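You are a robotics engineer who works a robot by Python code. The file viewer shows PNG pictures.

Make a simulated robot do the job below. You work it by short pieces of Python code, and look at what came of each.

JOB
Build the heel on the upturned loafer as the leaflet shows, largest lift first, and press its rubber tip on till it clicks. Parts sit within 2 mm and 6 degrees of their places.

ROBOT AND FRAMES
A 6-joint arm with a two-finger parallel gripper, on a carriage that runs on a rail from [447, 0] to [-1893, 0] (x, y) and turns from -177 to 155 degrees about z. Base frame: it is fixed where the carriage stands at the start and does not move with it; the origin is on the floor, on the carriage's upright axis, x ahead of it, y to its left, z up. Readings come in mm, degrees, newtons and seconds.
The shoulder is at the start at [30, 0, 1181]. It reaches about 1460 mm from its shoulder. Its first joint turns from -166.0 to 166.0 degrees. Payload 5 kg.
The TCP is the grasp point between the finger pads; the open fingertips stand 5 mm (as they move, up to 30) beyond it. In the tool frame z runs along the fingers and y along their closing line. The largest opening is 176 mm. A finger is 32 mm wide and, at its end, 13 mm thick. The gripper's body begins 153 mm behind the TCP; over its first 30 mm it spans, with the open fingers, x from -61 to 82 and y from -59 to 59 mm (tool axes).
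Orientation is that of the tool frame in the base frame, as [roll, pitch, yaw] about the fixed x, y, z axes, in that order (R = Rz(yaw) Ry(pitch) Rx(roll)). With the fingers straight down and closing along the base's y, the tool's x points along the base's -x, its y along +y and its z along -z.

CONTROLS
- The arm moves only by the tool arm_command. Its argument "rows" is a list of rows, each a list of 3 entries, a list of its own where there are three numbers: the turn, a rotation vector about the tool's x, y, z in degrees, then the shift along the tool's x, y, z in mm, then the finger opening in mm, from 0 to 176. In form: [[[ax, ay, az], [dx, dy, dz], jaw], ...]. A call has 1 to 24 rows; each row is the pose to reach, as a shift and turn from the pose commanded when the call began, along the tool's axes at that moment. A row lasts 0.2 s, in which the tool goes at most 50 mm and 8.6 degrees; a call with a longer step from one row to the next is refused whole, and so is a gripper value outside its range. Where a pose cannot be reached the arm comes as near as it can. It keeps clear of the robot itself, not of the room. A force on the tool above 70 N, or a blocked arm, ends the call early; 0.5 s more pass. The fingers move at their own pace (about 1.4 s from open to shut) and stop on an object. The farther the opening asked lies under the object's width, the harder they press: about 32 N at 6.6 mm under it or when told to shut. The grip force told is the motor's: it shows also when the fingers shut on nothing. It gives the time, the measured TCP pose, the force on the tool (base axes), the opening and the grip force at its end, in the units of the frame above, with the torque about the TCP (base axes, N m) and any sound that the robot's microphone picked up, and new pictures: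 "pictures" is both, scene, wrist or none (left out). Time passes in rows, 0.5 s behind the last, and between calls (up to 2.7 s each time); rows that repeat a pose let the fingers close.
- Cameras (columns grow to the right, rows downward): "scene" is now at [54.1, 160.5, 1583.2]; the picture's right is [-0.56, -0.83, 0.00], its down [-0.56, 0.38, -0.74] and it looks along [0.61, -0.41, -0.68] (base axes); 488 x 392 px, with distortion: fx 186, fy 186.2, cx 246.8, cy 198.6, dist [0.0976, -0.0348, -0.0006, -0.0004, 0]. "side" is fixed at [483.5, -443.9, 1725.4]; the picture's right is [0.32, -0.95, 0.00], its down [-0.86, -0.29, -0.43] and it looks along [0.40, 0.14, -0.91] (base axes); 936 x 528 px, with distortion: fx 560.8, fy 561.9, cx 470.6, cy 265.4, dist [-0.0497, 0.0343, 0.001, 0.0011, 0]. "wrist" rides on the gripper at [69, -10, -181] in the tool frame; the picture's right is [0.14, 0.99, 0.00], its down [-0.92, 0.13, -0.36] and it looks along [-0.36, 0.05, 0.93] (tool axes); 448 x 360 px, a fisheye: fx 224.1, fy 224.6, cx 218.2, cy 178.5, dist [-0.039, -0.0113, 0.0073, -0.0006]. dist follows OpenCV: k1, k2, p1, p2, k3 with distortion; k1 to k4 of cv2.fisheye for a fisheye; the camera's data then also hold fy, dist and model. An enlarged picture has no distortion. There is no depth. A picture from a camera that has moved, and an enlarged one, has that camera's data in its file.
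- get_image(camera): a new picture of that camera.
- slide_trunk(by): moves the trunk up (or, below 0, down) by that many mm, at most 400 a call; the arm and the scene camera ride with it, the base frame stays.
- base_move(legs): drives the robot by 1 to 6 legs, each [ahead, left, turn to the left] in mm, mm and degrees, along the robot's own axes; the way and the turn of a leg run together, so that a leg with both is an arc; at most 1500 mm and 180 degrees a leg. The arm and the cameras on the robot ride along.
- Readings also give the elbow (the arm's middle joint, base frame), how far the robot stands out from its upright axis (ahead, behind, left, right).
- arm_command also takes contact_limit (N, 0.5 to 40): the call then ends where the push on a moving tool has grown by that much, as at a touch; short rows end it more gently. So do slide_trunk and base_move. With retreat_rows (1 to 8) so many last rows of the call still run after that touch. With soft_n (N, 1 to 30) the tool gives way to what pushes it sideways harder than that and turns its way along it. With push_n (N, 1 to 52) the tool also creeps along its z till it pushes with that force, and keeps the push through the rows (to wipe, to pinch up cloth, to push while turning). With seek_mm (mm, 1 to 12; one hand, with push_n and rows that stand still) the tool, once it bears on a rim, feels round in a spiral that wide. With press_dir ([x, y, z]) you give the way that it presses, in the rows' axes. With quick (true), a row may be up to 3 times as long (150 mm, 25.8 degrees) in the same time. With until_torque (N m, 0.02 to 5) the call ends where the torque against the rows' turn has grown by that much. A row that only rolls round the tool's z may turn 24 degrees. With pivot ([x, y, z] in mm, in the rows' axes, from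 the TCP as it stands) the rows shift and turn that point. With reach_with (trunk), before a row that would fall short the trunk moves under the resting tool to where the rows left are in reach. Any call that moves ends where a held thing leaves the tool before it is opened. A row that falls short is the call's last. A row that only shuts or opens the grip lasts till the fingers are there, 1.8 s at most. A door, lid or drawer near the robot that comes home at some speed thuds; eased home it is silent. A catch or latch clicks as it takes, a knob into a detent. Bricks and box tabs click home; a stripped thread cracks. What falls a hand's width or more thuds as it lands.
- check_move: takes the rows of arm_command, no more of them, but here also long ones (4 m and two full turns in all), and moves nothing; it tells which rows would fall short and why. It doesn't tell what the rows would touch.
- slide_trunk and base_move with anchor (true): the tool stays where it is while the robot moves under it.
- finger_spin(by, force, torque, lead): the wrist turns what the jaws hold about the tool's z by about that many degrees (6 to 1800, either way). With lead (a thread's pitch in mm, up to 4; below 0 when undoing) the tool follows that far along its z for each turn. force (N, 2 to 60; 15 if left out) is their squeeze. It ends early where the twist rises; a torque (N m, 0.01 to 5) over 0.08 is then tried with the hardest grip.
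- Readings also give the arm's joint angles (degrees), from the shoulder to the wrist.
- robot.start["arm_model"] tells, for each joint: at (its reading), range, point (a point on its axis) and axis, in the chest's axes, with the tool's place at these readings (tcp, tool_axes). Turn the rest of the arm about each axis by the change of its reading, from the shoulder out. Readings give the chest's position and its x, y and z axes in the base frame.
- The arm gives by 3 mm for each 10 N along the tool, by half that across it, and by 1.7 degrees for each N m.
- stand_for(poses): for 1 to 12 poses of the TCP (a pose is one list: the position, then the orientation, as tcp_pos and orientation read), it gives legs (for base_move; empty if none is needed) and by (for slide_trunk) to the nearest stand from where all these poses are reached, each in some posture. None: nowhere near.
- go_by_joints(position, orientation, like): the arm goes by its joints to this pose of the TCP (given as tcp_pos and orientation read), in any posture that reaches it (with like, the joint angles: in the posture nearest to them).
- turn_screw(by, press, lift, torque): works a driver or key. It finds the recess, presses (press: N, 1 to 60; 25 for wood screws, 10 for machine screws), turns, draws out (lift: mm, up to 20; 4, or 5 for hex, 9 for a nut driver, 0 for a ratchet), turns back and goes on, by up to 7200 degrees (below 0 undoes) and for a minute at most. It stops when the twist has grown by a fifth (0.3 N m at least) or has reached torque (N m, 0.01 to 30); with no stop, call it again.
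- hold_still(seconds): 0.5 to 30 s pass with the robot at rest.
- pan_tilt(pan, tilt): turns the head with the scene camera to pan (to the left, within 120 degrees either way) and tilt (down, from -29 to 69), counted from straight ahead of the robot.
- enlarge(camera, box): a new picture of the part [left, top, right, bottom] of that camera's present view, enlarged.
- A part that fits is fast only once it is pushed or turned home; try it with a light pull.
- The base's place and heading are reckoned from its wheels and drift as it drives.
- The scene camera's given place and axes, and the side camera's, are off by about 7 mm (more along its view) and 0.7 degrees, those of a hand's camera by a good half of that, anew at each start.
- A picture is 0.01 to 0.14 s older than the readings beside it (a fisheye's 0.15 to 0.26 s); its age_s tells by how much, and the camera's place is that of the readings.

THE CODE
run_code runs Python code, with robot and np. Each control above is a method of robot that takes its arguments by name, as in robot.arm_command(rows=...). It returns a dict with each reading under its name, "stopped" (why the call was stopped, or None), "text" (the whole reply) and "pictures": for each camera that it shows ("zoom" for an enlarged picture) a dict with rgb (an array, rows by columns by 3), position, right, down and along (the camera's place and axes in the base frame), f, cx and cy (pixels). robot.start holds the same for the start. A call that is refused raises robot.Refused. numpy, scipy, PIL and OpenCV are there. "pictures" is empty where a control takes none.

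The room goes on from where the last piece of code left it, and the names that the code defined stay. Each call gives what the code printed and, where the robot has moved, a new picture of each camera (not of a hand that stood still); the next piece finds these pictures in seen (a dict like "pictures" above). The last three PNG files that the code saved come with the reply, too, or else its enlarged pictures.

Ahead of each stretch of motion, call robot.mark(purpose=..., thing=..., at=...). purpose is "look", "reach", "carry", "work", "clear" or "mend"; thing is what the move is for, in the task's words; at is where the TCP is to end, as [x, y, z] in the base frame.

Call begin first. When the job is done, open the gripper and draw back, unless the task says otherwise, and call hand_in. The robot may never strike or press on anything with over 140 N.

Request:
begin()

```text
The code runs in /workdir/runs/start0.
time: 0.0
tcp_pos: [728.0, -152.1, 1208.6]
orientation: [-179.9, 0.1, 180.0]
ft_force: [-0.1, -0.4, -0.3]
wrist_torque: [0.01, 0.01, 0.0]
finger_gap: 176.0
finger_force: 0.1
joint angles: [12.2, 23.0, 0.0, 100.2, 0.0, 56.7, -12.2]
elbow: [319.5, -62.2, 1760.1]
trunk travel left (down, up): [-148.0, 202.0]
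robot x, y, heading: [-1.8, 2.1, -0.1]
stands out: [790.0, 2123.0, 353.0, 271.0]
chest position: [-0.1, -0.8, 1182.2]
chest axes: [[1.0, 0.0, 0.0], [0.0, 1.0, 0.0], [0.0, 0.0, 1.0]]
head pan, tilt: [-33.7, 42.7]
at 0 s; pictures: scene, wrist, side
```

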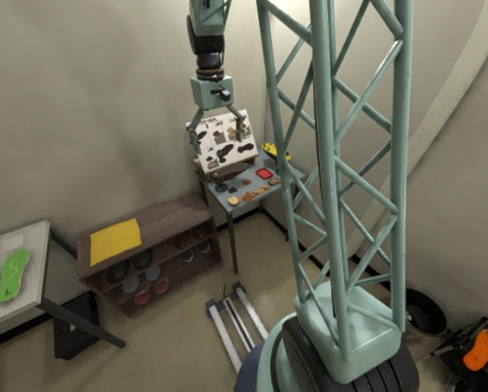

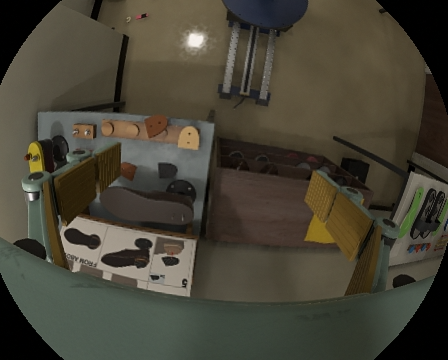

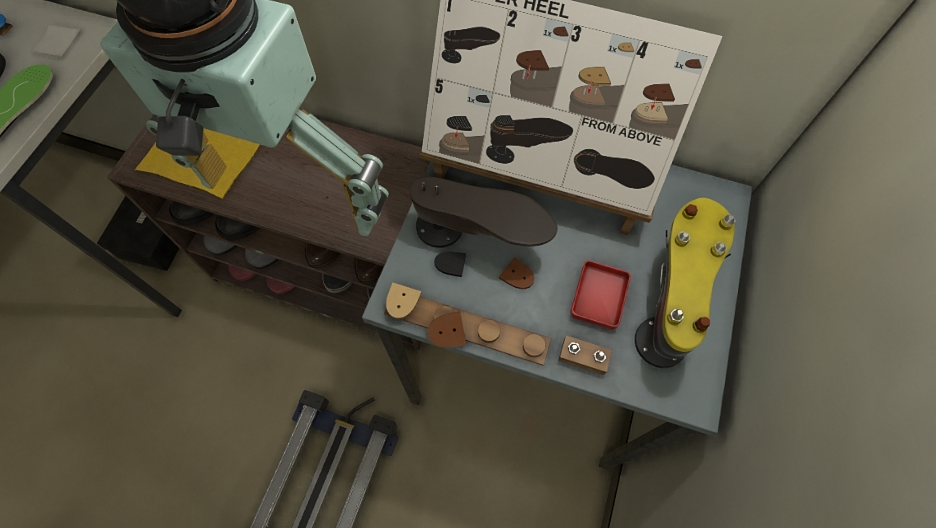

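```python
from PIL import Image
import json
print(robot.start.keys())
print(robot.start['arm_model'])
def save(p,name): Image.fromarray(p['rgb']).save(name)
a=robot.enlarge(camera='side',box=[410,0,730,230]); z1=a['pictures']['zoom']; print({k:v for k,v in z1.items() if k!='rgb'}, z1['rgb'].shape); save(z1,'leaf.png')
a=robot.enlarge(camera='side',box=[370,160,590,380]); z2=a['pictures']['zoom']; save(z2,'parts.png')
print(a['text'])
for k,p in robot.start['pictures'].items(): print(k,{k:v for k,v in p.items() if k!='rgb'})
```

```text
dict_keys(['stopped', 'text', 'time', 'tcp_pos', 'orientation', 'ft_force', 'wrist_torque', 'finger_gap', 'finger_force', 'joint angles', 'elbow', 'trunk travel left (down, up)', 'robot x, y, heading', 'stands out', 'chest position', 'chest axes', 'head pan, tilt', 'pictures', 'arm_model'])
{'at': [12.24, 23.04, 0.0, 100.25, 0.0, 56.71, -12.24], 'range': [[-164.0, 164.0], [-84.0, 118.0], [0.0, 0.0], [2.0, 147.0], [-164.0, 164.0], [-115.0, 115.0], [-172.0, 172.0]], 'point': [[30.0, 0.0, -178.0], [30.0, 0.0, 0.0], [104.6, -16.2, 179.3], [319.0, -62.7, 580.1], [466.1, -94.6, 535.1], [727.4, -151.3, 359.6], [727.4, -151.3, 289.6]], 'axis': [[0.0, 0.0, -1.0], [0.212, 0.9773, 0.0], [0.0, 0.0, 0.0], [0.212, 0.9773, 0.0], [0.8169, -0.1772, -0.5489], [0.2119, 0.9773, -0.0001], [-0.0001, 0.0, -1.0]], 'slides': [False, False, False, False, False, False, False], 'tcp': [727.4, -151.3, 26.6], 'tool_axes': [[-1.0, 0.0, 0.0001], [0.0, 1.0, 0.0], [-0.0001, 0.0, -1.0]]}
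{'position': array([ 483.5, -443.9, 1725.4]), 'right': array([ 0.3184, -0.948 ,  0.    ]), 'down': array([-0.8579, -0.2881, -0.4254]), 'along': array([ 0.4033,  0.1354, -0.905 ]), 'f': 1260.8, 'cx': 241.1, 'cy': 605.2, 'age_s': 0.037} (526, 936, 3)
2.38 times; it has an f, cx and cy of its own
scene {'position': array([  54.1,  160.5, 1583.2]), 'right': array([-0.555 , -0.8319,  0.    ]), 'down': array([-0.5638,  0.3762, -0.7352]), 'along': array([ 0.6116, -0.408 , -0.6778]), 'f': 186.0, 'cx': 246.8, 'cy': 198.6, 'fy': 186.2, 'dist': array([ 0.0976, -0.0348, -0.0006, -0.0004,  0.    ]), 'model': 'radial', 'age_s': 0.021}
wrist {'position': array([ 659.8, -159.5, 1388. ]), 'right': array([-1.383e-01,  9.904e-01, -4.000e-04]), 'down': array([0.9226, 0.129 , 0.3635]), 'along': array([ 0.36  ,  0.0498, -0.9316]), 'f': 224.1, 'cx': 218.2, 'cy': 178.5, 'fy': 224.6, 'dist': array([-0.039 , -0.0113,  0.0073, -0.0006]), 'model': 'fisheye', 'age_s': 0.174}
side {'position': array([ 483.5, -443.9, 1725.4]), 'right': array([ 0.3184, -0.948 ,  0.    ]), 'down': array([-0.8579, -0.2881, -0.4254]), 'along': array([ 0.4033,  0.1354, -0.905 ]), 'f': 560.8, 'cx': 470.6, 'cy': 265.4, 'fy': 561.9, 'dist': array([-0.0497,  0.0343,  0.001 ,  0.0011,  0.    ]), 'model': 'radial', 'age_s': 0.037}
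at 0 s; pictures: leaf.png, parts.png
```

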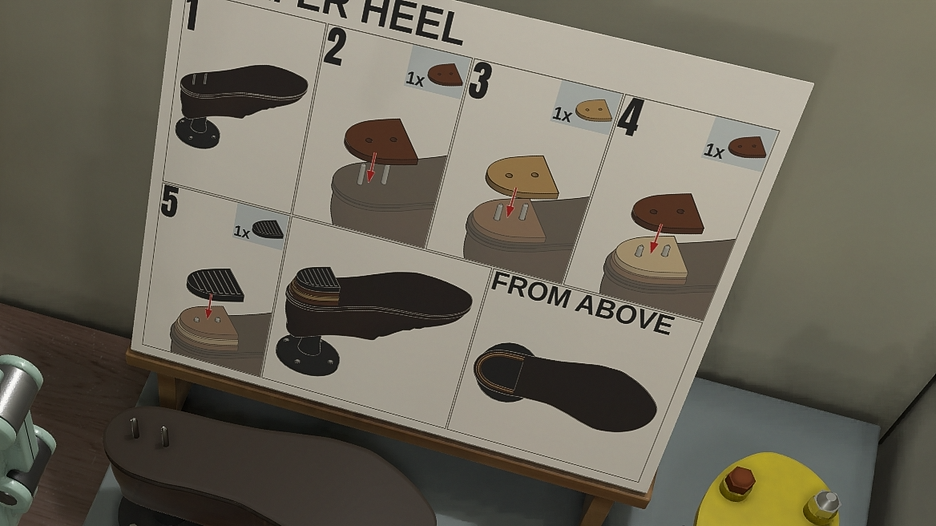

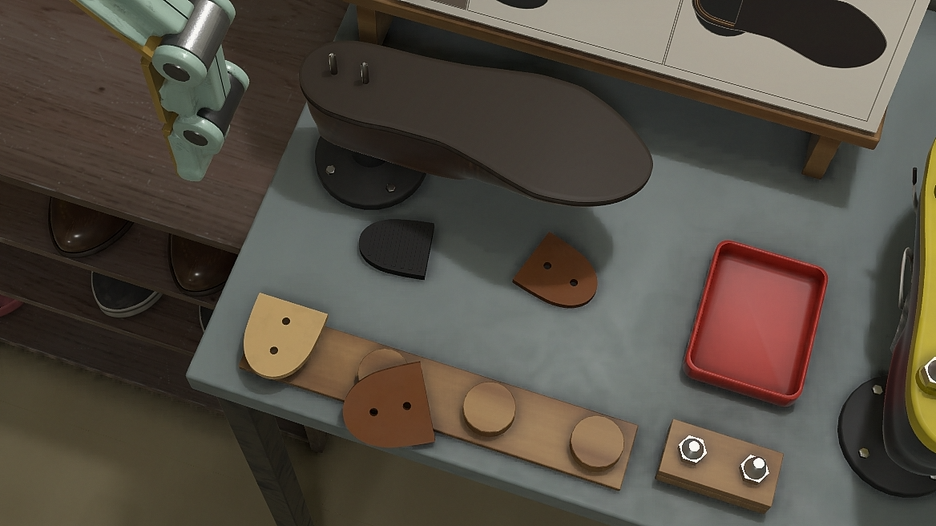

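```python
Z={}
def zoom(cam,box,name):
    a=robot.enlarge(camera=cam,box=box); z=a['pictures']['zoom']; Z[name]=z; save(z,name+'.png'); print(name,a['text'],z['rgb'].shape,z['f'],z['cx'],z['cy']); return z
zoom('side',[372,270,512,360],'s_rack')
zoom('side',[420,230,560,310],'s_table')
zoom('side',[385,160,525,250],'s_pins')
```

```text
s_rack 5.83 times; it has an f, cx and cy of its own (526, 936, 3) 3271.1 635.5 -26.6
s_table 6.57 times; it has an f, cx and cy of its own (526, 936, 3) 3687.2 340.4 232.5
s_pins 5.83 times; it has an f, cx and cy of its own (526, 936, 3) 3268.1 559.4 615.2
at 0 s; pictures: s_rack.png, s_table.png, s_pins.png
```

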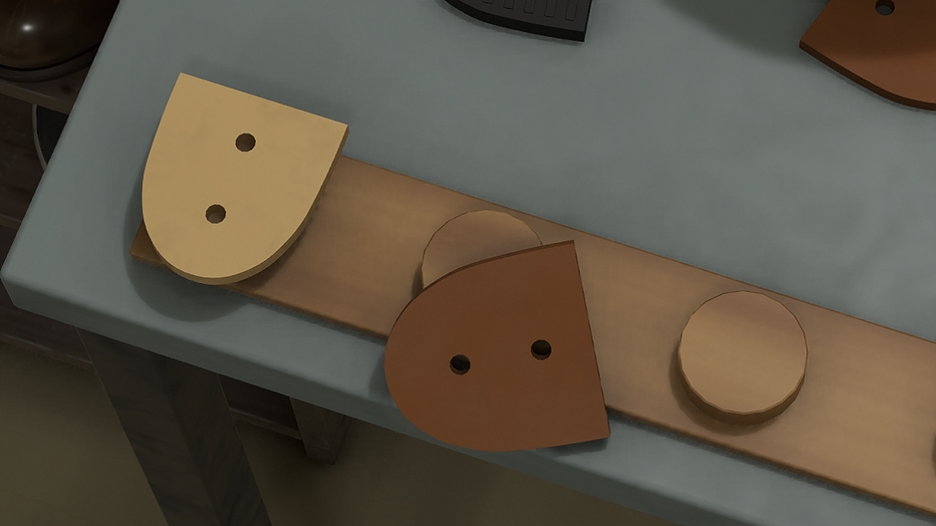

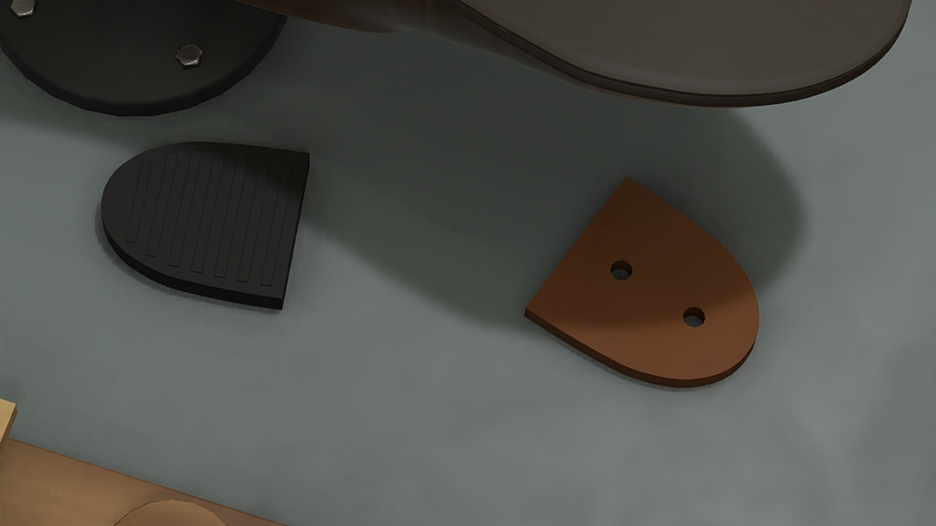

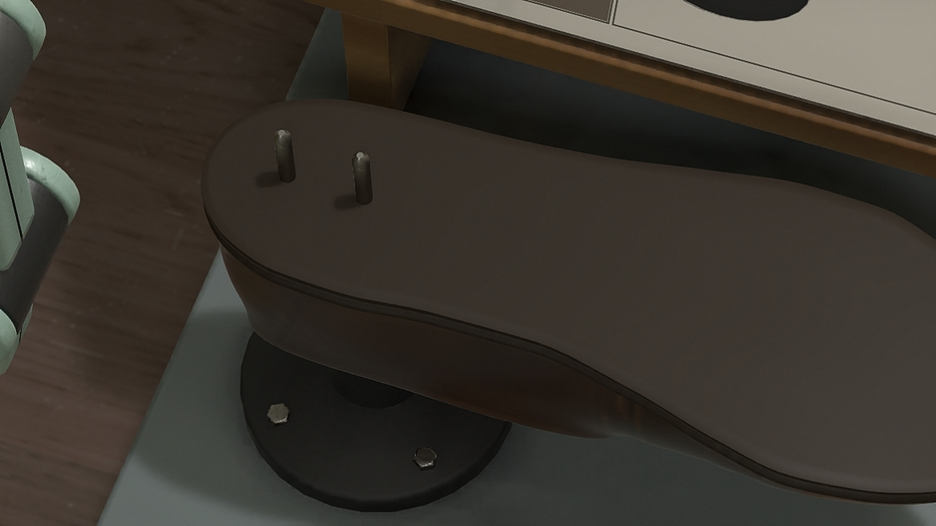

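```python
zoom('wrist',[95,100,215,200],'w0_rack')
zoom('wrist',[95,150,215,250],'w0_shoe')
zoom('scene',[200,150,280,215],'sc0')
```

```text
w0_rack 3.10 times; it has an f, cx and cy of its own (448, 448, 3) 693.7 457.9 331.6
w0_shoe 3.13 times; it has an f, cx and cy of its own (448, 448, 3) 701.7 458.1 142.0
sc0 6.07 times; it has an f, cx and cy of its own (392, 488, 3) 1128.6 284.6 292.5
at 0 s; pictures: w0_rack.png, w0_shoe.png, sc0.png
```

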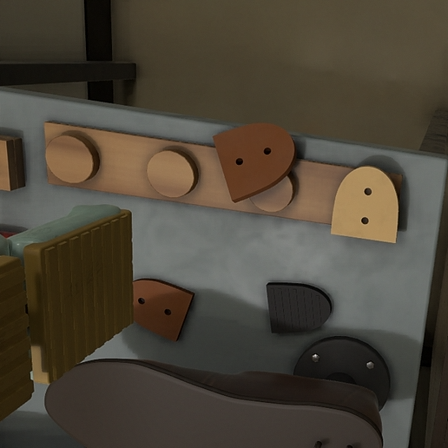

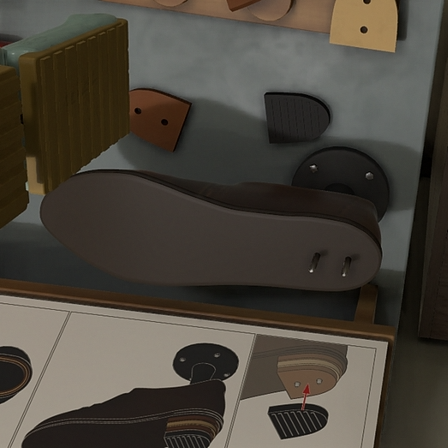

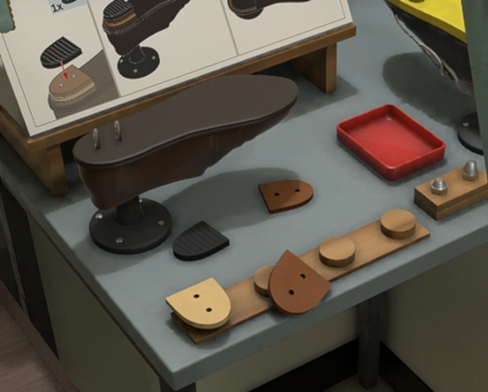

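```python
def up(name,s=2):
    im=Image.fromarray(Z[name]['rgb']); im=im.resize((im.width*s,im.height*s),Image.LANCZOS); im.save(name+'.png')
zoom('wrist',[140,100,205,165],'w0_A'); up('w0_A')
zoom('scene',[222,180,266,212],'sc0_A'); up('sc0_A')
zoom('side',[415,300,485,355],'s_A')
```

```text
w0_A 6.13 times; it has an f, cx and cy of its own (448, 448, 3) 1374.5 529.0 530.3
sc0_A 11.10 times; it has an f, cx and cy of its own (392, 488, 3) 2065.1 275.0 224.3
s_A 9.56 times; it has an f, cx and cy of its own (526, 936, 3) 5361.6 665.5 -330.5
at 0 s; pictures: w0_A.png, sc0_A.png, s_A.png
```

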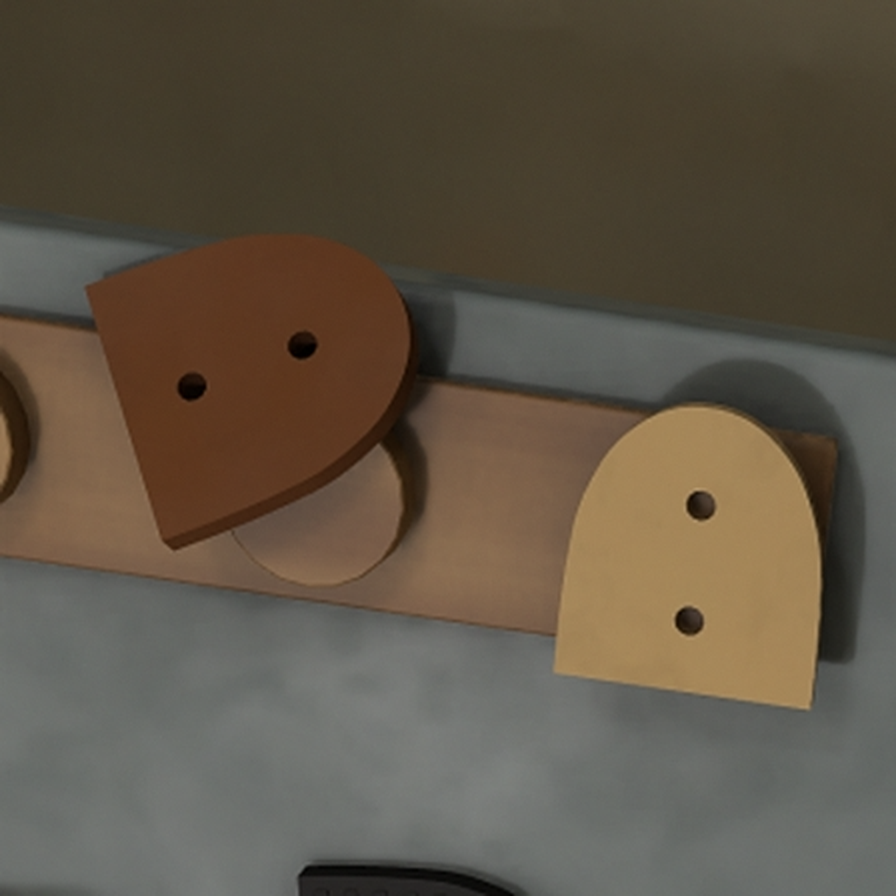

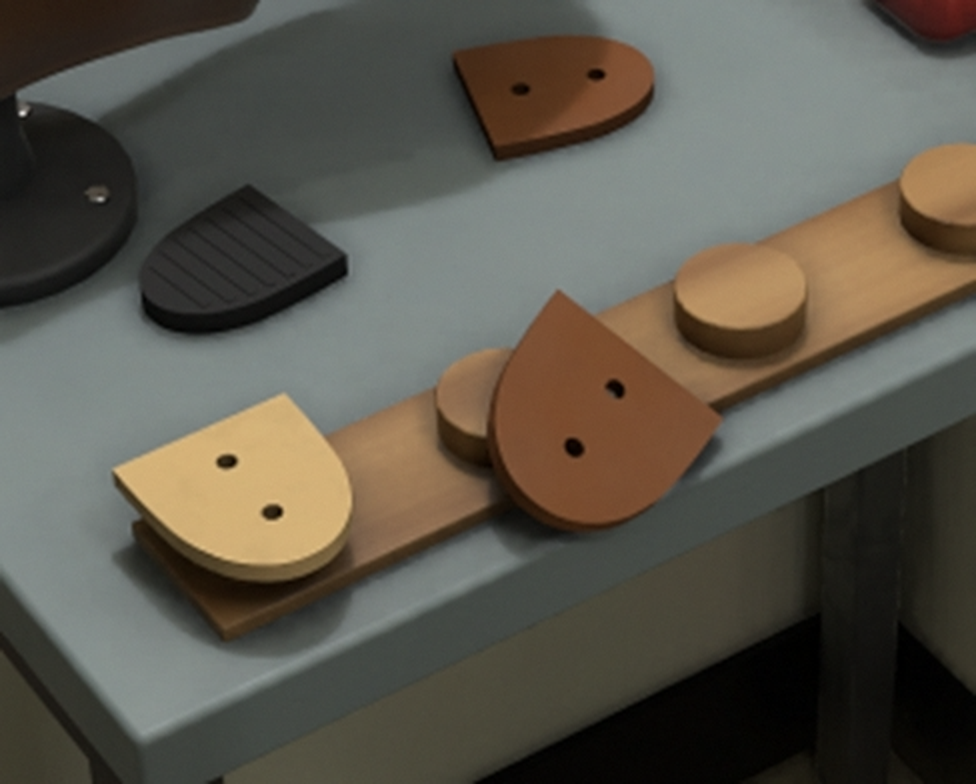

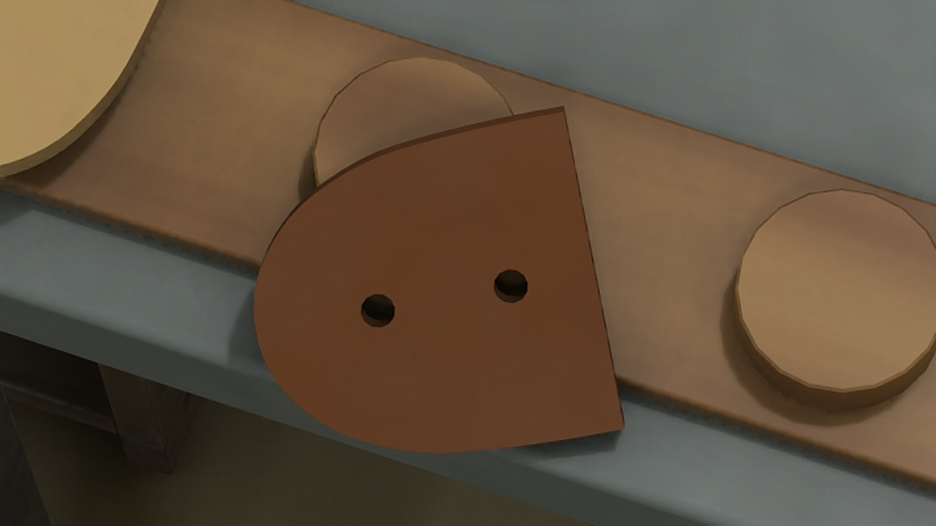

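```python
zoom('wrist',[145,160,210,230],'w0_pins'); up('w0_pins')
zoom('scene',[208,160,252,194],'sc0_pins'); up('sc0_pins')
zoom('side',[400,168,470,213],'s_pins2')
```

```text
w0_pins 6.05 times; it has an f, cx and cy of its own (448, 448, 3) 1356.7 484.6 116.3
sc0_pins 11.13 times; it has an f, cx and cy of its own (392, 488, 3) 2069.3 429.6 434.3
s_pins2 11.64 times; it has an f, cx and cy of its own (526, 936, 3) 6530.2 883.8 1135.0
at 0 s; pictures: w0_pins.png, sc0_pins.png, s_pins2.png
```

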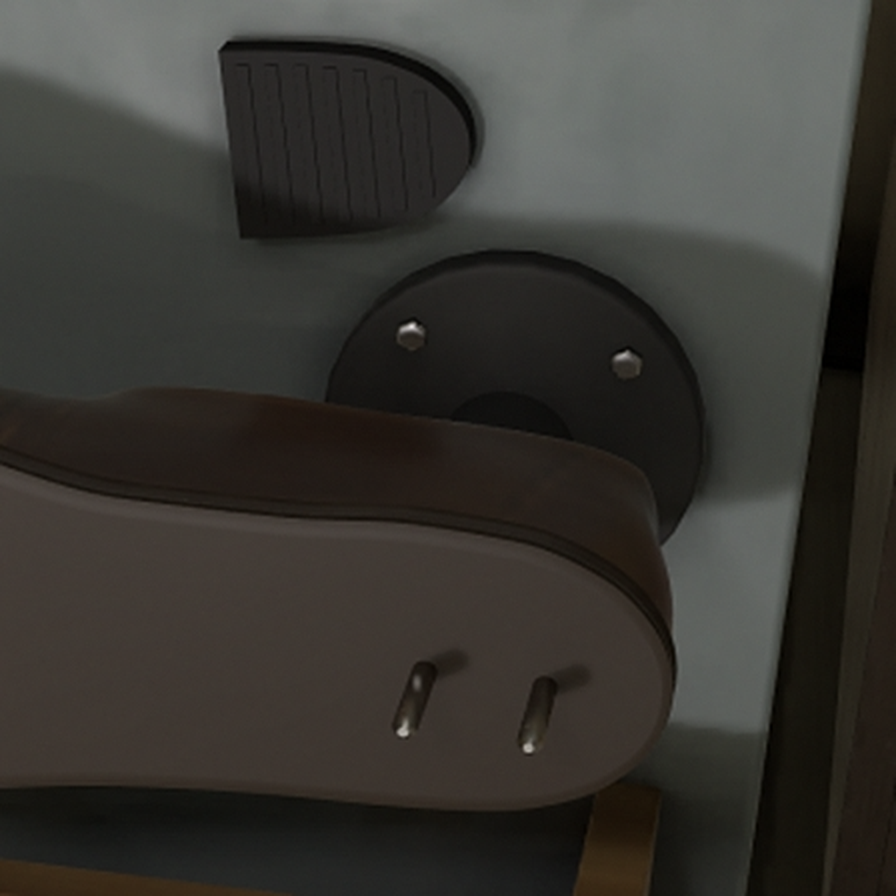

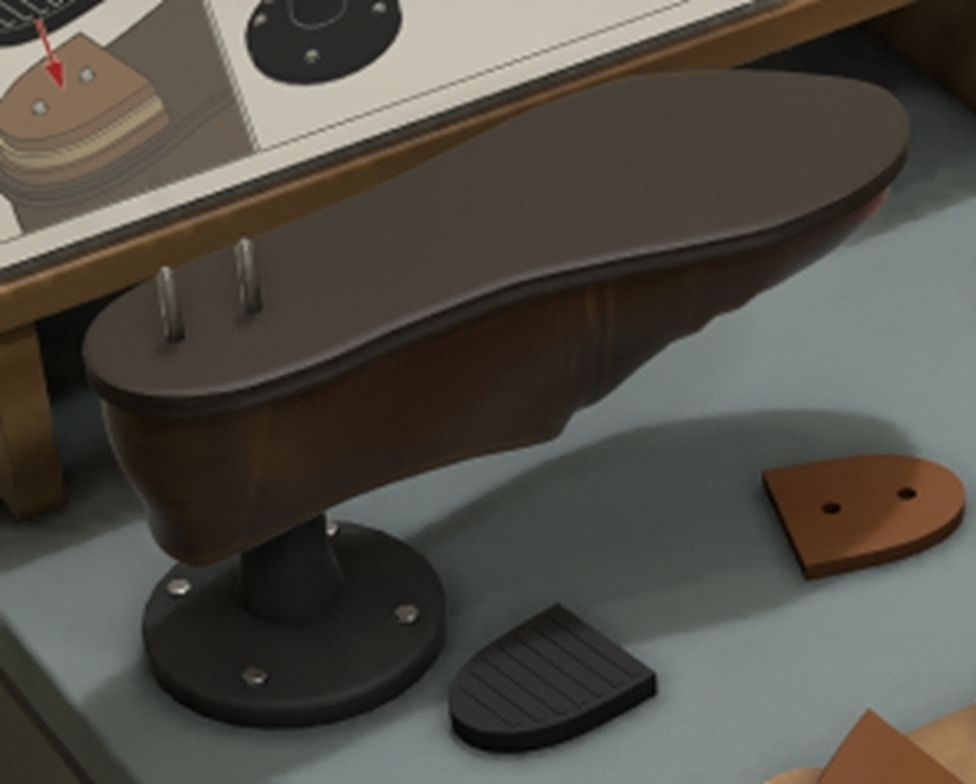

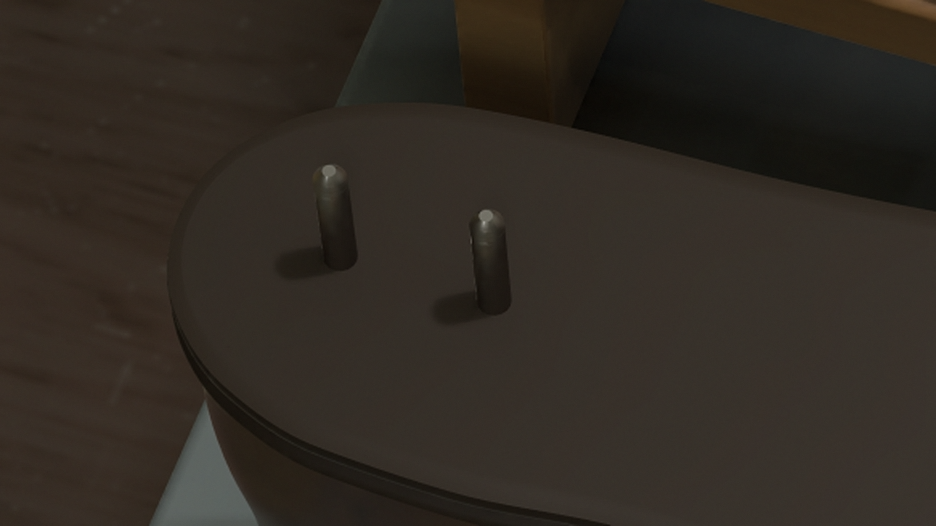

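```python
from scipy.spatial.transform import Rotation as Rot
from scipy.optimize import least_squares
np.set_printoptions(precision=2,suppress=True,linewidth=160)
def Rm(o): return Rot.from_euler('xyz',o,degrees=True).as_matrix()
last=robot.start
OBS=[] # (view, pt, u, v, sigma px)
def ob(view,s=1,sig=0.7,**pts):
    for k,(u,v) in pts.items(): OBS.append((view,k,(u+0.5)/s-0.5,(v+0.5)/s-0.5,sig))
ob('s_A',sig=1.2,AF=(510.5,286),AB=(378,310.5),A1=(563,112),A2=(622,429))
ob('w0_A',2,AF=(192,386.5),AB=(302.5,345),A1=(164,540),A2=(86,287),BF=(689.5,621),BB=(700.5,505),B1=(810,710),B2=(554,672))
ob('sc0_A',2,AF=(615,389),AB=(574,447),A1=(560,290),A2=(723,418),BF=(227,461.5),BB=(272.5,512),B1=(113,471),B2=(286,394),CF=(520.5,89),CB=(596.5,74.5),C2=(454,52),C1=(497,146),T1=(248,185),T2=(346,255))
ob('s_rack',BF=(245.5,142),BB=(215.5,214),B1=(181,72.5),B2=(348,125))
ob('s_table',CF=(621,270),CB=(694,317),C2=(627,176),C1=(525,309),T1=(309,153),T2=(283,298))
ob('w0_rack',CF=(167,311),CB=(141,300),C2=(176,340),C1=(193,294))
ob('w0_pins',2,T1=(240,238),T2=(219,51),PF=(403,732),PB=(528.5,748),PFb=(426,671),PBb=(546,686),bolt1=(411,336),bolt2=(626.5,365))
ob('sc0_pins',2,PF=(244,241),PB=(165,270),PFb=(251,306),PBb=(174,335),bolt1=(406,612),bolt2=(255,675))
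ob('s_pins2',sig=1.5,PF=(486,216),PB=(329,171.5),PFb=(494,299),PBb=(340,255))
ob('s_pins',bolt1=(425.5,457),bolt2=(278,412))
def camkey(v): return 'w' if v.startswith('w') else ('sc' if v.startswith('sc') else 's')
def camRT(v,dc):
    z=Z[v]; R=np.stack([z['right'],z['down'],z['along']],1).astype(float)
    U,_,Vt=np.linalg.svd(R); R=U@Vt
    d=dc[camkey(v)]
    return R@Rot.from_rotvec(np.radians(d[3:])).as_matrix(), np.array(z['position'])+R@d[:3]
def proj(v,P,dc):
    R,t=camRT(v,dc); z=Z[v]; q=(np.asarray(P)-t)@R
    return np.stack([z['f']*q[...,0]/q[...,2]+z['cx'], z['f']*q[...,1]/q[...,2]+z['cy']],-1)
def ray(v,u,vv,dc):
    R,t=camRT(v,dc); z=Z[v]; d=R@np.array([(u-z['cx'])/z['f'],(vv-z['cy'])/z['f'],1]); return t,d/np.linalg.norm(d)
def tri(obs,dc):
    A=np.zeros((3,3));b=np.zeros(3)
    for (v,k,u,vv,s) in obs:
        t,d=ray(v,u,vv,dc); M=np.eye(3)-np.outer(d,d); A+=M;b+=M@t
    return np.linalg.solve(A,b)
DC0={k:np.zeros(6) for k in ['w','sc','s']}
def BA(verbose=True):
    names=sorted({o[1] for o in OBS if sum(1 for q in OBS if q[1]==o[1])>1})
    x0=np.concatenate([np.zeros(18)]+[tri([o for o in OBS if o[1]==n],DC0) for n in names])
    sg=np.array([2.5,2.5,3.5,.3,.3,.3]+[4.5,4.5,7,.5,.5,.5]*2)
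    def un(x): return {'w':x[:6],'sc':x[6:12],'s':x[12:18]},{n:x[18+3*i:21+3*i] for i,n in enumerate(names)}
    def f(x):
        dc,P=un(x); r=[x[:18]/sg]
        for (v,k,u,vv,s) in OBS:
            if k in P: r.append((proj(v,P[k],dc)-[u,vv])/s)
        return np.concatenate(r)
    s=least_squares(f,x0); dc,P=un(s.x); C=np.linalg.inv(s.jac.T@s.jac); sd=np.sqrt(np.diag(C))
    if verbose:
        print('rms',np.sqrt(np.mean(s.fun**2)),'max',np.abs(s.fun).max()); print(dc)
        for i,n in enumerate(names): print(n,P[n],sd[18+3*i:21+3*i])
    return dc,P
DC,P=BA()
for L in 'ABC':
    F,B,c1,c2=[P[L+k] for k in ['F','B','1','2']]
    n=np.cross(c2-B,c1-B); n/=np.linalg.norm(n)
    print(L,'holes',np.linalg.norm(F-B),'width',np.linalg.norm(c1-c2),'F to edge',np.linalg.norm((c1+c2)/2-F),'n',n,'dir',(F-B)/np.linalg.norm(F-B),np.degrees(np.arctan2(*(F-B)[1::-1])))
print(np.linalg.norm(P['T1']-P['T2']),np.linalg.norm(P['PF']-P['PB']),np.degrees(np.arctan2(*(P['PF']-P['PB'])[1::-1])))
```

```text
rms 0.485484698324152 max 1.7866313702401322
{'w': array([-0.65,  0.27,  0.87,  0.13,  0.18, -0.19]), 'sc': array([ 0.48,  1.55,  5.32, -0.  , -0.37,  0.62]), 's': array([-3.05, -0.75, -8.89, -0.39,  0.3 ,  0.3 ])}
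A1 [ 787.83 -323.88  830.74] [3.98 3.57 6.58]
A2 [ 744.02 -349.45  801.87] [3.87 3.7  6.81]
AB [ 747.92 -302.08  812.9 ] [3.82 3.51 6.67]
AF [ 759.04 -323.43  815.11] [3.88 3.58 6.68]
B1 [ 807.57 -191.25  817.07] [4.09 3.36 6.72]
B2 [ 807.01 -245.59  817.73] [4.1  3.42 6.72]
BB [ 767.65 -218.14  818.38] [3.87 3.34 6.61]
BF [ 792.1  -218.25  818.05] [4.   3.37 6.68]
C1 [ 883.68 -365.47  800.25] [4.71 3.92 7.21]
C2 [ 931.9  -380.79  799.34] [5.1  4.05 7.38]
CB [ 896.   -410.52  800.15] [4.84 4.14 7.3 ]
CF [ 903.34 -387.38  800.14] [4.88 4.04 7.29]
PB [ 953.4  -203.89  931.56] [4.79 3.26 5.96]
PBb [ 953.04 -203.84  909.6 ] [4.85 3.31 6.18]
PF [ 953.15 -228.18  931.85] [4.79 3.28 5.96]
PFb [ 953.03 -228.05  909.6 ] [4.85 3.34 6.18]
T1 [ 910.21 -293.91  801.  ] [4.87 3.69 7.21]
T2 [ 865.79 -301.    800.62] [4.54 3.66 7.09]
bolt1 [ 927.18 -252.49  805.62] [4.98 3.6  7.2 ]
bolt2 [ 927.7  -202.05  805.32] [4.97 3.53 7.19]
A holes 24.1766325062399 width 58.35897932429266 F to edge 14.96799544227337 n [-0.48 -0.16  0.86] dir [ 0.46 -0.88  0.09] -62.48382712660522
B holes 24.44903151832635 width 54.348441126188426 F to edge 15.205526986159384 n [0.02 0.01 1.  ] dir [ 1.   -0.   -0.01] -0.24771323431436082
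C holes 24.27575004599129 width 50.60375620077146 F to edge 14.926087920935945 n [0.02 0.   1.  ] dir [ 0.3   0.95 -0.  ] 72.39019487854281
44.9873640650642 24.29966893342905 -90.58391882819878
at 0 s; pictures: none, as the robot has not moved
```

```python
import cv2
zoom('side',[350,130,610,380],'s_all')
def ortho(v,zp,x0,x1,y0,y1,s=2.5,gain=1.6,grid=20,dc=None):
    dc=dc or DC
    xs=np.arange(x1,x0,-1/s); ys=np.arange(y1,y0,-1/s)
    X,Y=np.meshgrid(xs,ys,indexing='ij'); PP=np.stack([X,Y,np.full_like(X,zp)],-1)
    uv=proj(v,PP,dc).astype(np.float32)
    im=cv2.remap(Z[v]['rgb'],uv[...,0],uv[...,1],cv2.INTER_CUBIC)
    im=np.clip(im*float(gain),0,255).astype(np.uint8).copy()
    if grid:
        ov=im.copy()
        for x in np.arange(np.ceil(x0/grid)*grid,x1,grid):
            r=int(round((x1-x)*s)); cv2.line(ov,(0,r),(im.shape[1],r),(0,255,255),1); cv2.putText(im,str(int(x)),(0,r-2),0,0.4,(255,255,0)); cv2.putText(ov,str(int(x)),(0,r-2),0,0.4,(255,255,0))
        for y in np.arange(np.ceil(y0/grid)*grid,y1,grid):
            c=int(round((y1-y)*s)); cv2.line(ov,(c,0),(c,im.shape[0]),(0,255,255),1); cv2.putText(im,str(int(y)),(c+1,10),0,0.35,(255,255,0)); cv2.putText(ov,str(int(y)),(c+1,10),0,0.35,(255,255,0))
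        im=cv2.addWeighted(im,.75,ov,.25,0)
    return im
Image.fromarray(ortho('s_all',909.6,840,1060,-500,-150)).save('o1.png')
Image.fromarray(ortho('s_all',800,700,1000,-500,-150)).save('o2.png')
zoom('scene',[170,60,265,165],'sc_hand'); up('sc_hand')
```

```text
s_all 2.10 times; it has an f, cx and cy of its own (526, 936, 3) 1175.5 448.3 285.0
sc_hand 3.92 times; it has an f, cx and cy of its own (392, 488, 3) 729.3 356.2 520.7
at 0 s; pictures: o1.png, o2.png, sc_hand.png
```

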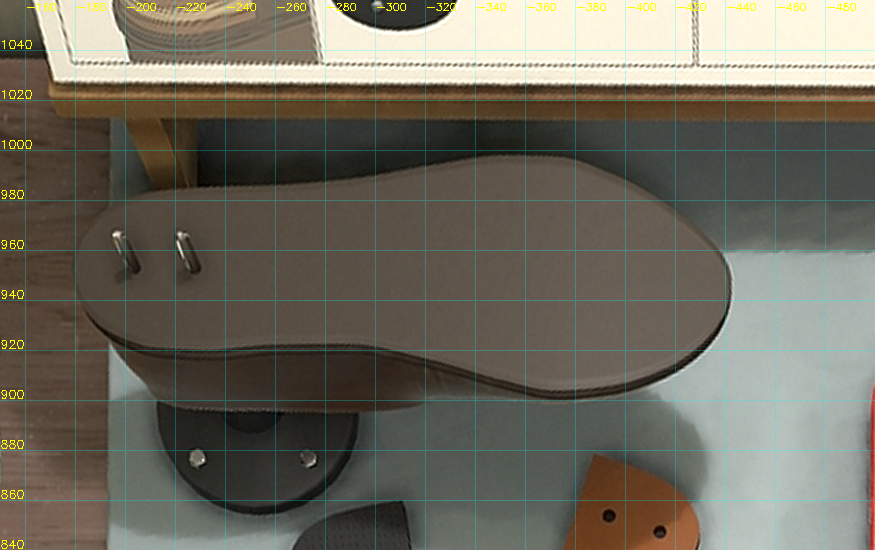

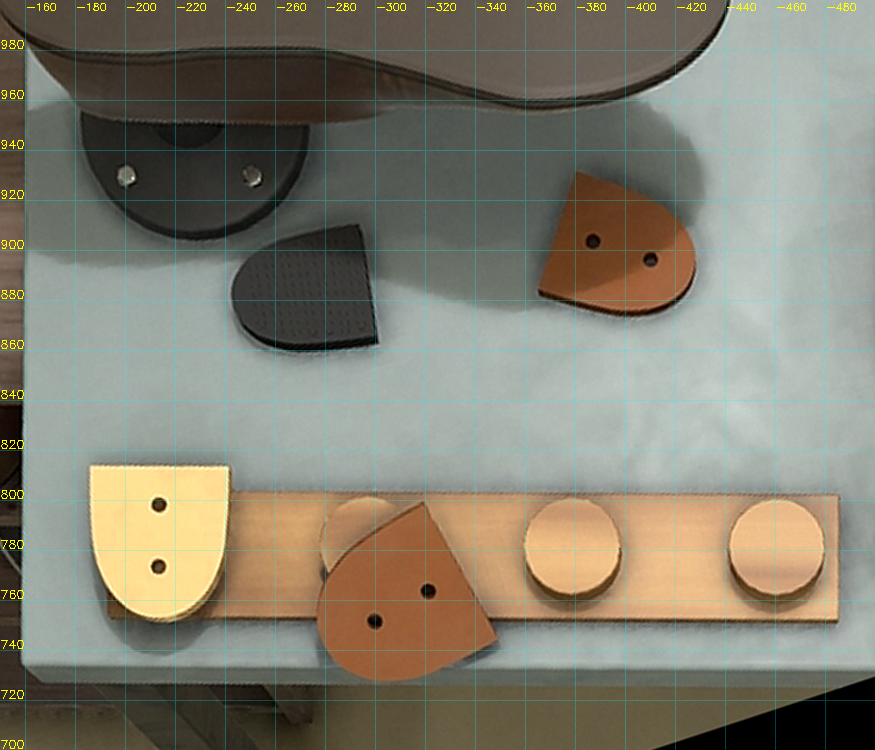

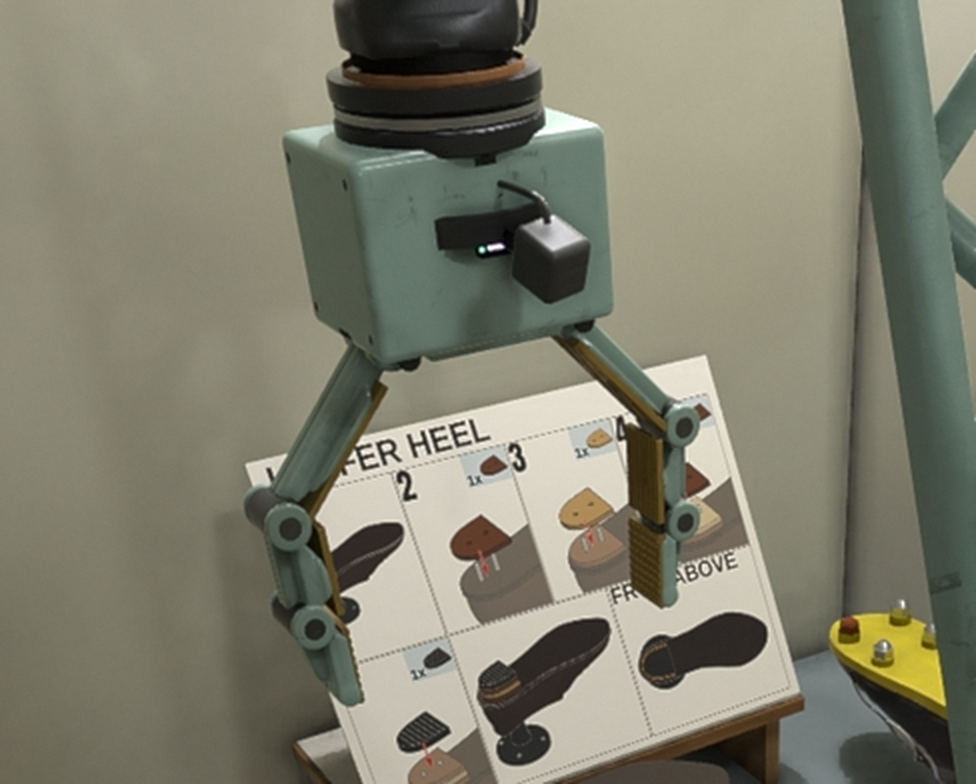

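```python
zoom('side',[300,135,430,245],'s_f1')
zoom('wrist',[15,130,135,250],'w0_f1'); 
zoom('wrist',[290,155,410,275],'w0_f2'); 
Image.fromarray(np.hstack([Z['w0_f1']['rgb'],Z['w0_f2']['rgb']])).resize((1792,896),Image.LANCZOS).save('wf.png')
zoom('scene',[183,108,253,160],'sc_f'); up('sc_f')
im=Image.open('s_f1.png'); im.save('s_f1b.png')
```

```text
s_f1 4.74 times; it has an f, cx and cy of its own (526, 936, 3) 2658.9 971.9 622.0
w0_f1 1.83 times; it has an f, cx and cy of its own (448, 448, 3) 409.4 608.4 186.4
w0_f2 1.88 times; it has an f, cx and cy of its own (448, 448, 3) 422.1 -141.4 107.8
sc_f 7.06 times; it has an f, cx and cy of its own (392, 488, 3) 1313.9 444.0 643.0
at 0 s; pictures: wf.png, sc_f.png, s_f1b.png
```

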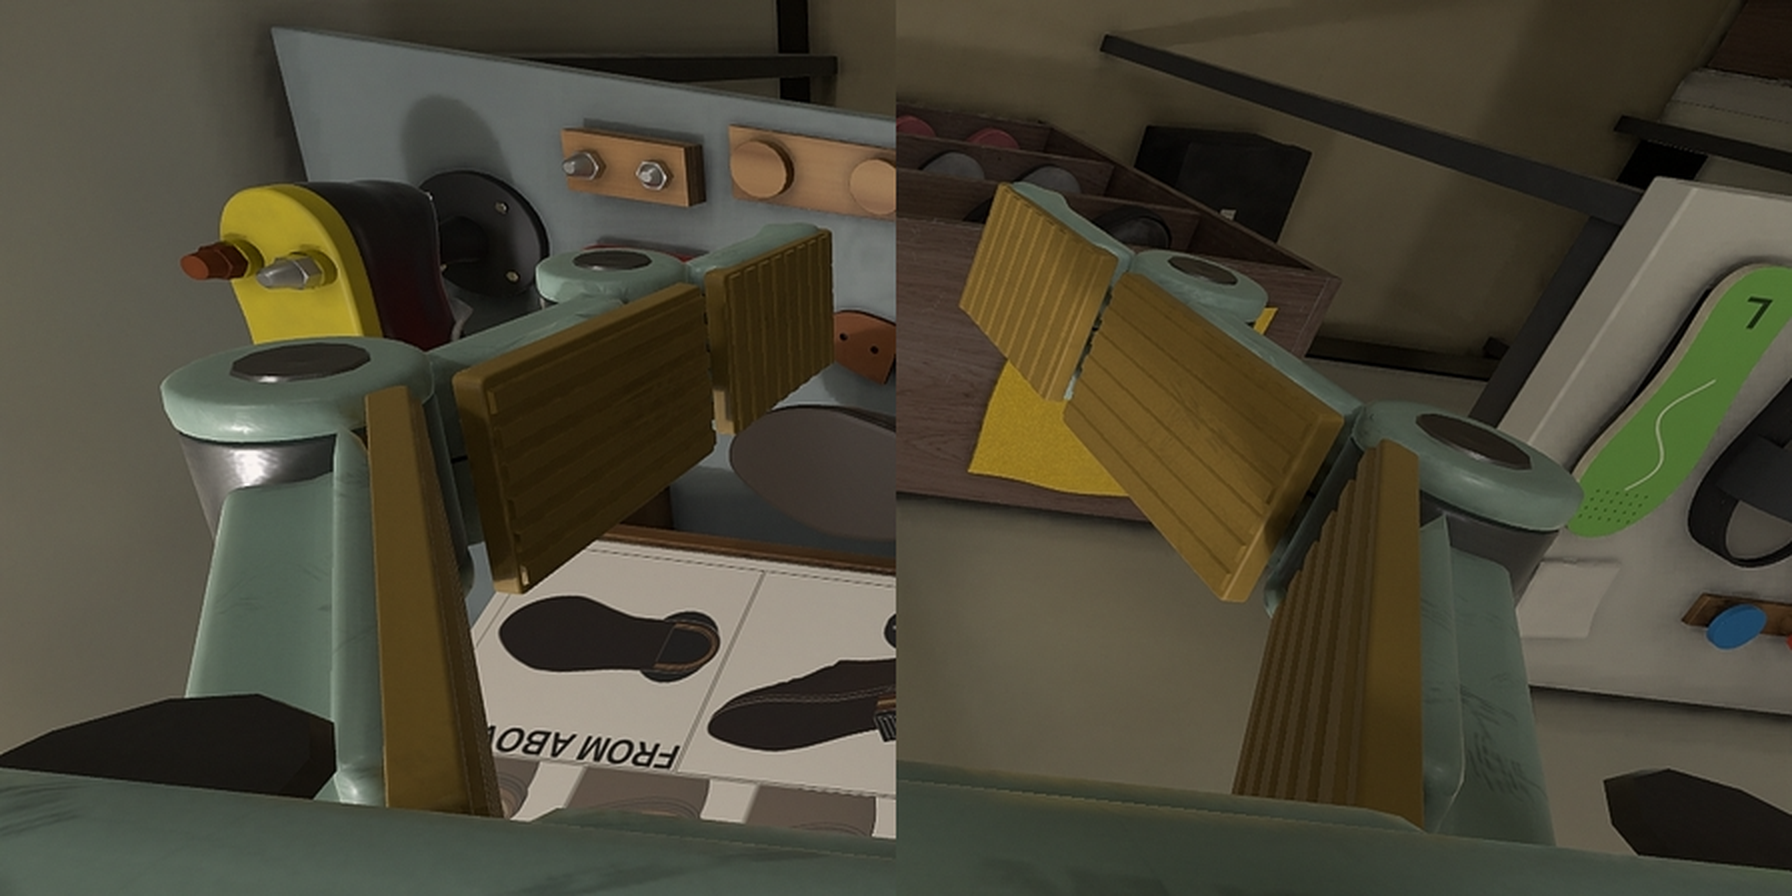

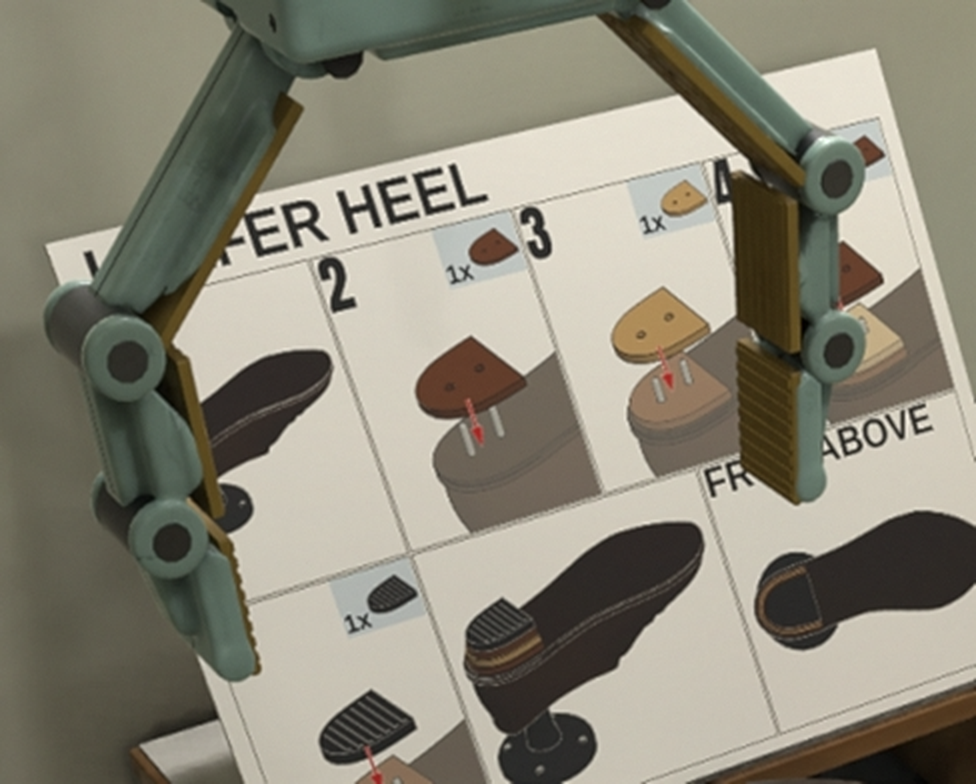

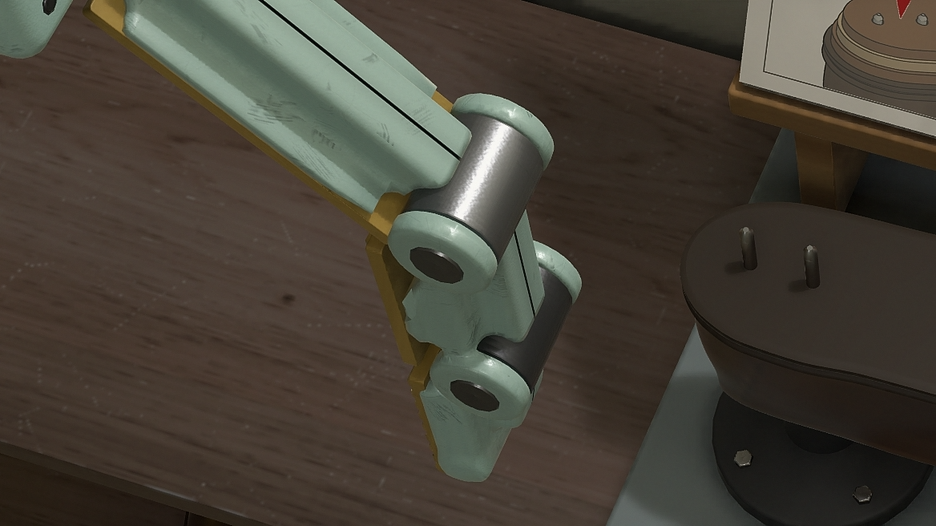

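```python
from scipy.spatial.transform import Slerp
def unit(v): v=np.array(v,float); return v/np.linalg.norm(v)
def cur(): return np.array(last['tcp_pos'],float),Rm(last['orientation'])
def toolR(y,z):
    z=unit(z); y=np.array(y,float); y=unit(y-z*(y@z)); return np.stack([np.cross(y,z),y,z],1)
R0=toolR([0,1,0],[0,0,-1])
def Rz(a): return Rot.from_euler('z',a,degrees=True).as_matrix()
def eul(R): return Rot.from_matrix(R).as_euler('xyz',degrees=True)
JAW=176.
def mkrows(poses,p0=None,R0_=None):
    p0,Rc=(cur() if p0 is None else (p0,R0_))
    return [[np.degrees(Rot.from_matrix(Rc.T@R).as_rotvec()).round(3).tolist(),(Rc.T@(p-p0)).round(3).tolist(),round(float(j),2)] for p,R,j in poses]
def path(wps,v=40,w=7.5,blend=25,nmin=2,jaw_by=None):
    """smooth path through waypoints [(p,R,jaw)], eased at both ends, corners rounded"""
    p0,Rc=cur(); W=[(p0,Rc,JAW)]+[(np.array(p,float),R,j) for p,R,j in wps]
    T=[0]
    for a,b in zip(W[:-1],W[1:]):
        T.append(T[-1]+max(np.linalg.norm(b[0]-a[0])/v,np.degrees(Rot.from_matrix(a[1].T@b[1]).magnitude())/w,1e-3))
    T=np.array(T); L=T[-1]; sl=Slerp(T,Rot.from_matrix([x[1] for x in W])); PP=np.array([x[0] for x in W]); JJ=[x[2] for x in W]
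    n=max(nmin,int(np.ceil(L+1.3))); sp=np.ones(n); 
    if n>2: sp[0]=.5; sp[-1]=.4
    if n>4: sp[-2]=.8
    ts=np.minimum(np.cumsum(sp)/sp.sum()*L,L)
    pos=lambda t: np.array([np.interp(t,T,PP[:,i]) for i in range(3)])
    out=[]
    for t in ts:
        h=min(blend/v,t,L-t); p=np.mean([pos(t+d) for d in np.linspace(-h,h,9)],0)
        out.append((p,sl(t).as_matrix(),np.interp(t,T,JJ)))
    return out
def show(r):
    print({k:(np.round(r[k],2).tolist() if not isinstance(r[k],(str,type(None))) else r[k]) for k in ['time','tcp_pos','orientation','ft_force','wrist_torque','finger_gap','finger_force','joint angles','stopped']})
    ex=[l for l in r['text'].split('\n') if not l.startswith(('time','tcp_pos','orientation','ft_force:','wrist_torque','finger_','joint','elbow','trunk travel','robot x','stands','chest','head'))]
    if ex: print(ex)
def cmd(rows,**kw):
    global last,JAW
    last=robot.arm_command(rows=rows,**kw); JAW=rows[-1][2]; show(last); return last
def go(wps,v=40,w=7.5,blend=25,nmin=2,**kw):
    ps=path(wps,v,w,blend,nmin); assert len(ps)<=24,len(ps)
    return cmd(mkrows(ps),**kw)
def frame(L):
    F,B,c1,c2=[P[L+k] for k in ['F','B','1','2']]
    n=unit(np.cross(c2-B,c1-B)); f=F-B; f=unit(f-n*(f@n)); return (F+B)/2,f,n
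oA,fA,nA=frame('A'); RA=toolR(-fA,-nA); cA=oA-3.5*fA
preA=cA+nA*90
print(cA,preA,eul(RA))
print(robot.check_move(rows=mkrows([(preA,RA,80),(cA+25*nA,RA,80),(np.array([953,-213,980.]),R0,60),(np.array([785,-218,842.]),Rz(90)@R0,60),(np.array([890,-397,824.]),Rz(10)@R0,60),(np.array([953,-213,950.]),Rz(-152)@R0,60),(np.array([885,-270,824.]),Rz(-171)@R0,60),(np.array([953,-213,950.]),Rz(-179.9)@R0,60)]))['text'])
POSE={}
for k in Z: POSE[k]=cur()
_z=zoom
def zoom(cam,box,name):
    z=_z(cam,box,name); POSE[name]=cur(); return z
```

```text
[ 751.87 -309.67  813.69] [ 709.09 -324.26  891.52] [-174.17   29.63 -149.49]
every row is in reach
at 0 s; pictures: scene, wrist, side
```

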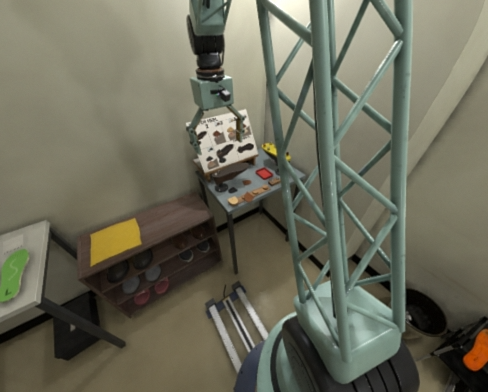

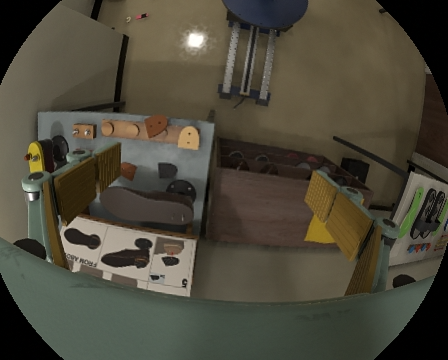

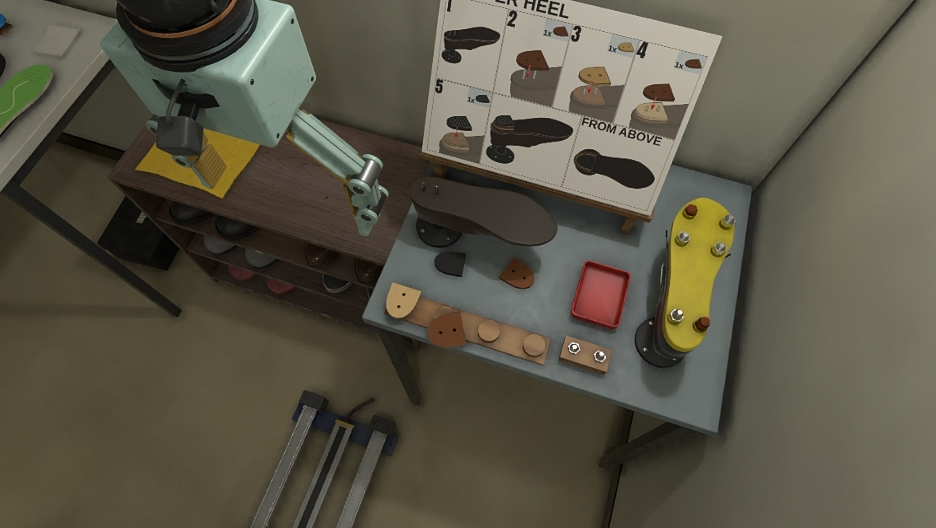

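```python
zoom('side',[375,280,430,322],'s_B'); zoom('side',[425,245,475,283],'s_T'); zoom('side',[495,253,540,294],'s_C')
zoom('side',[425,75,585,175],'s_l5')
zoom('side',[500,10,720,140],'s_l2')
zoom('side',[555,115,680,210],'s_l7')
```

```text
s_B 12.52 times; it has an f, cx and cy of its own (526, 936, 3) 7018.7 1321.7 -182.3
s_T 13.88 times; it has an f, cx and cy of its own (526, 936, 3) 7784.9 754.3 282.2
s_C 12.84 times; it has an f, cx and cy of its own (526, 936, 3) 7203.0 -134.8 159.2
s_l5 5.20 times; it has an f, cx and cy of its own (526, 936, 3) 2915.4 288.2 995.4
s_l2 3.94 times; it has an f, cx and cy of its own (526, 936, 3) 2210.5 -88.4 1020.4
s_l7 5.47 times; it has an f, cx and cy of its own (526, 936, 3) 3065.8 -340.1 828.4
at 0 s; pictures: s_l5.png, s_l2.png, s_l7.png
```

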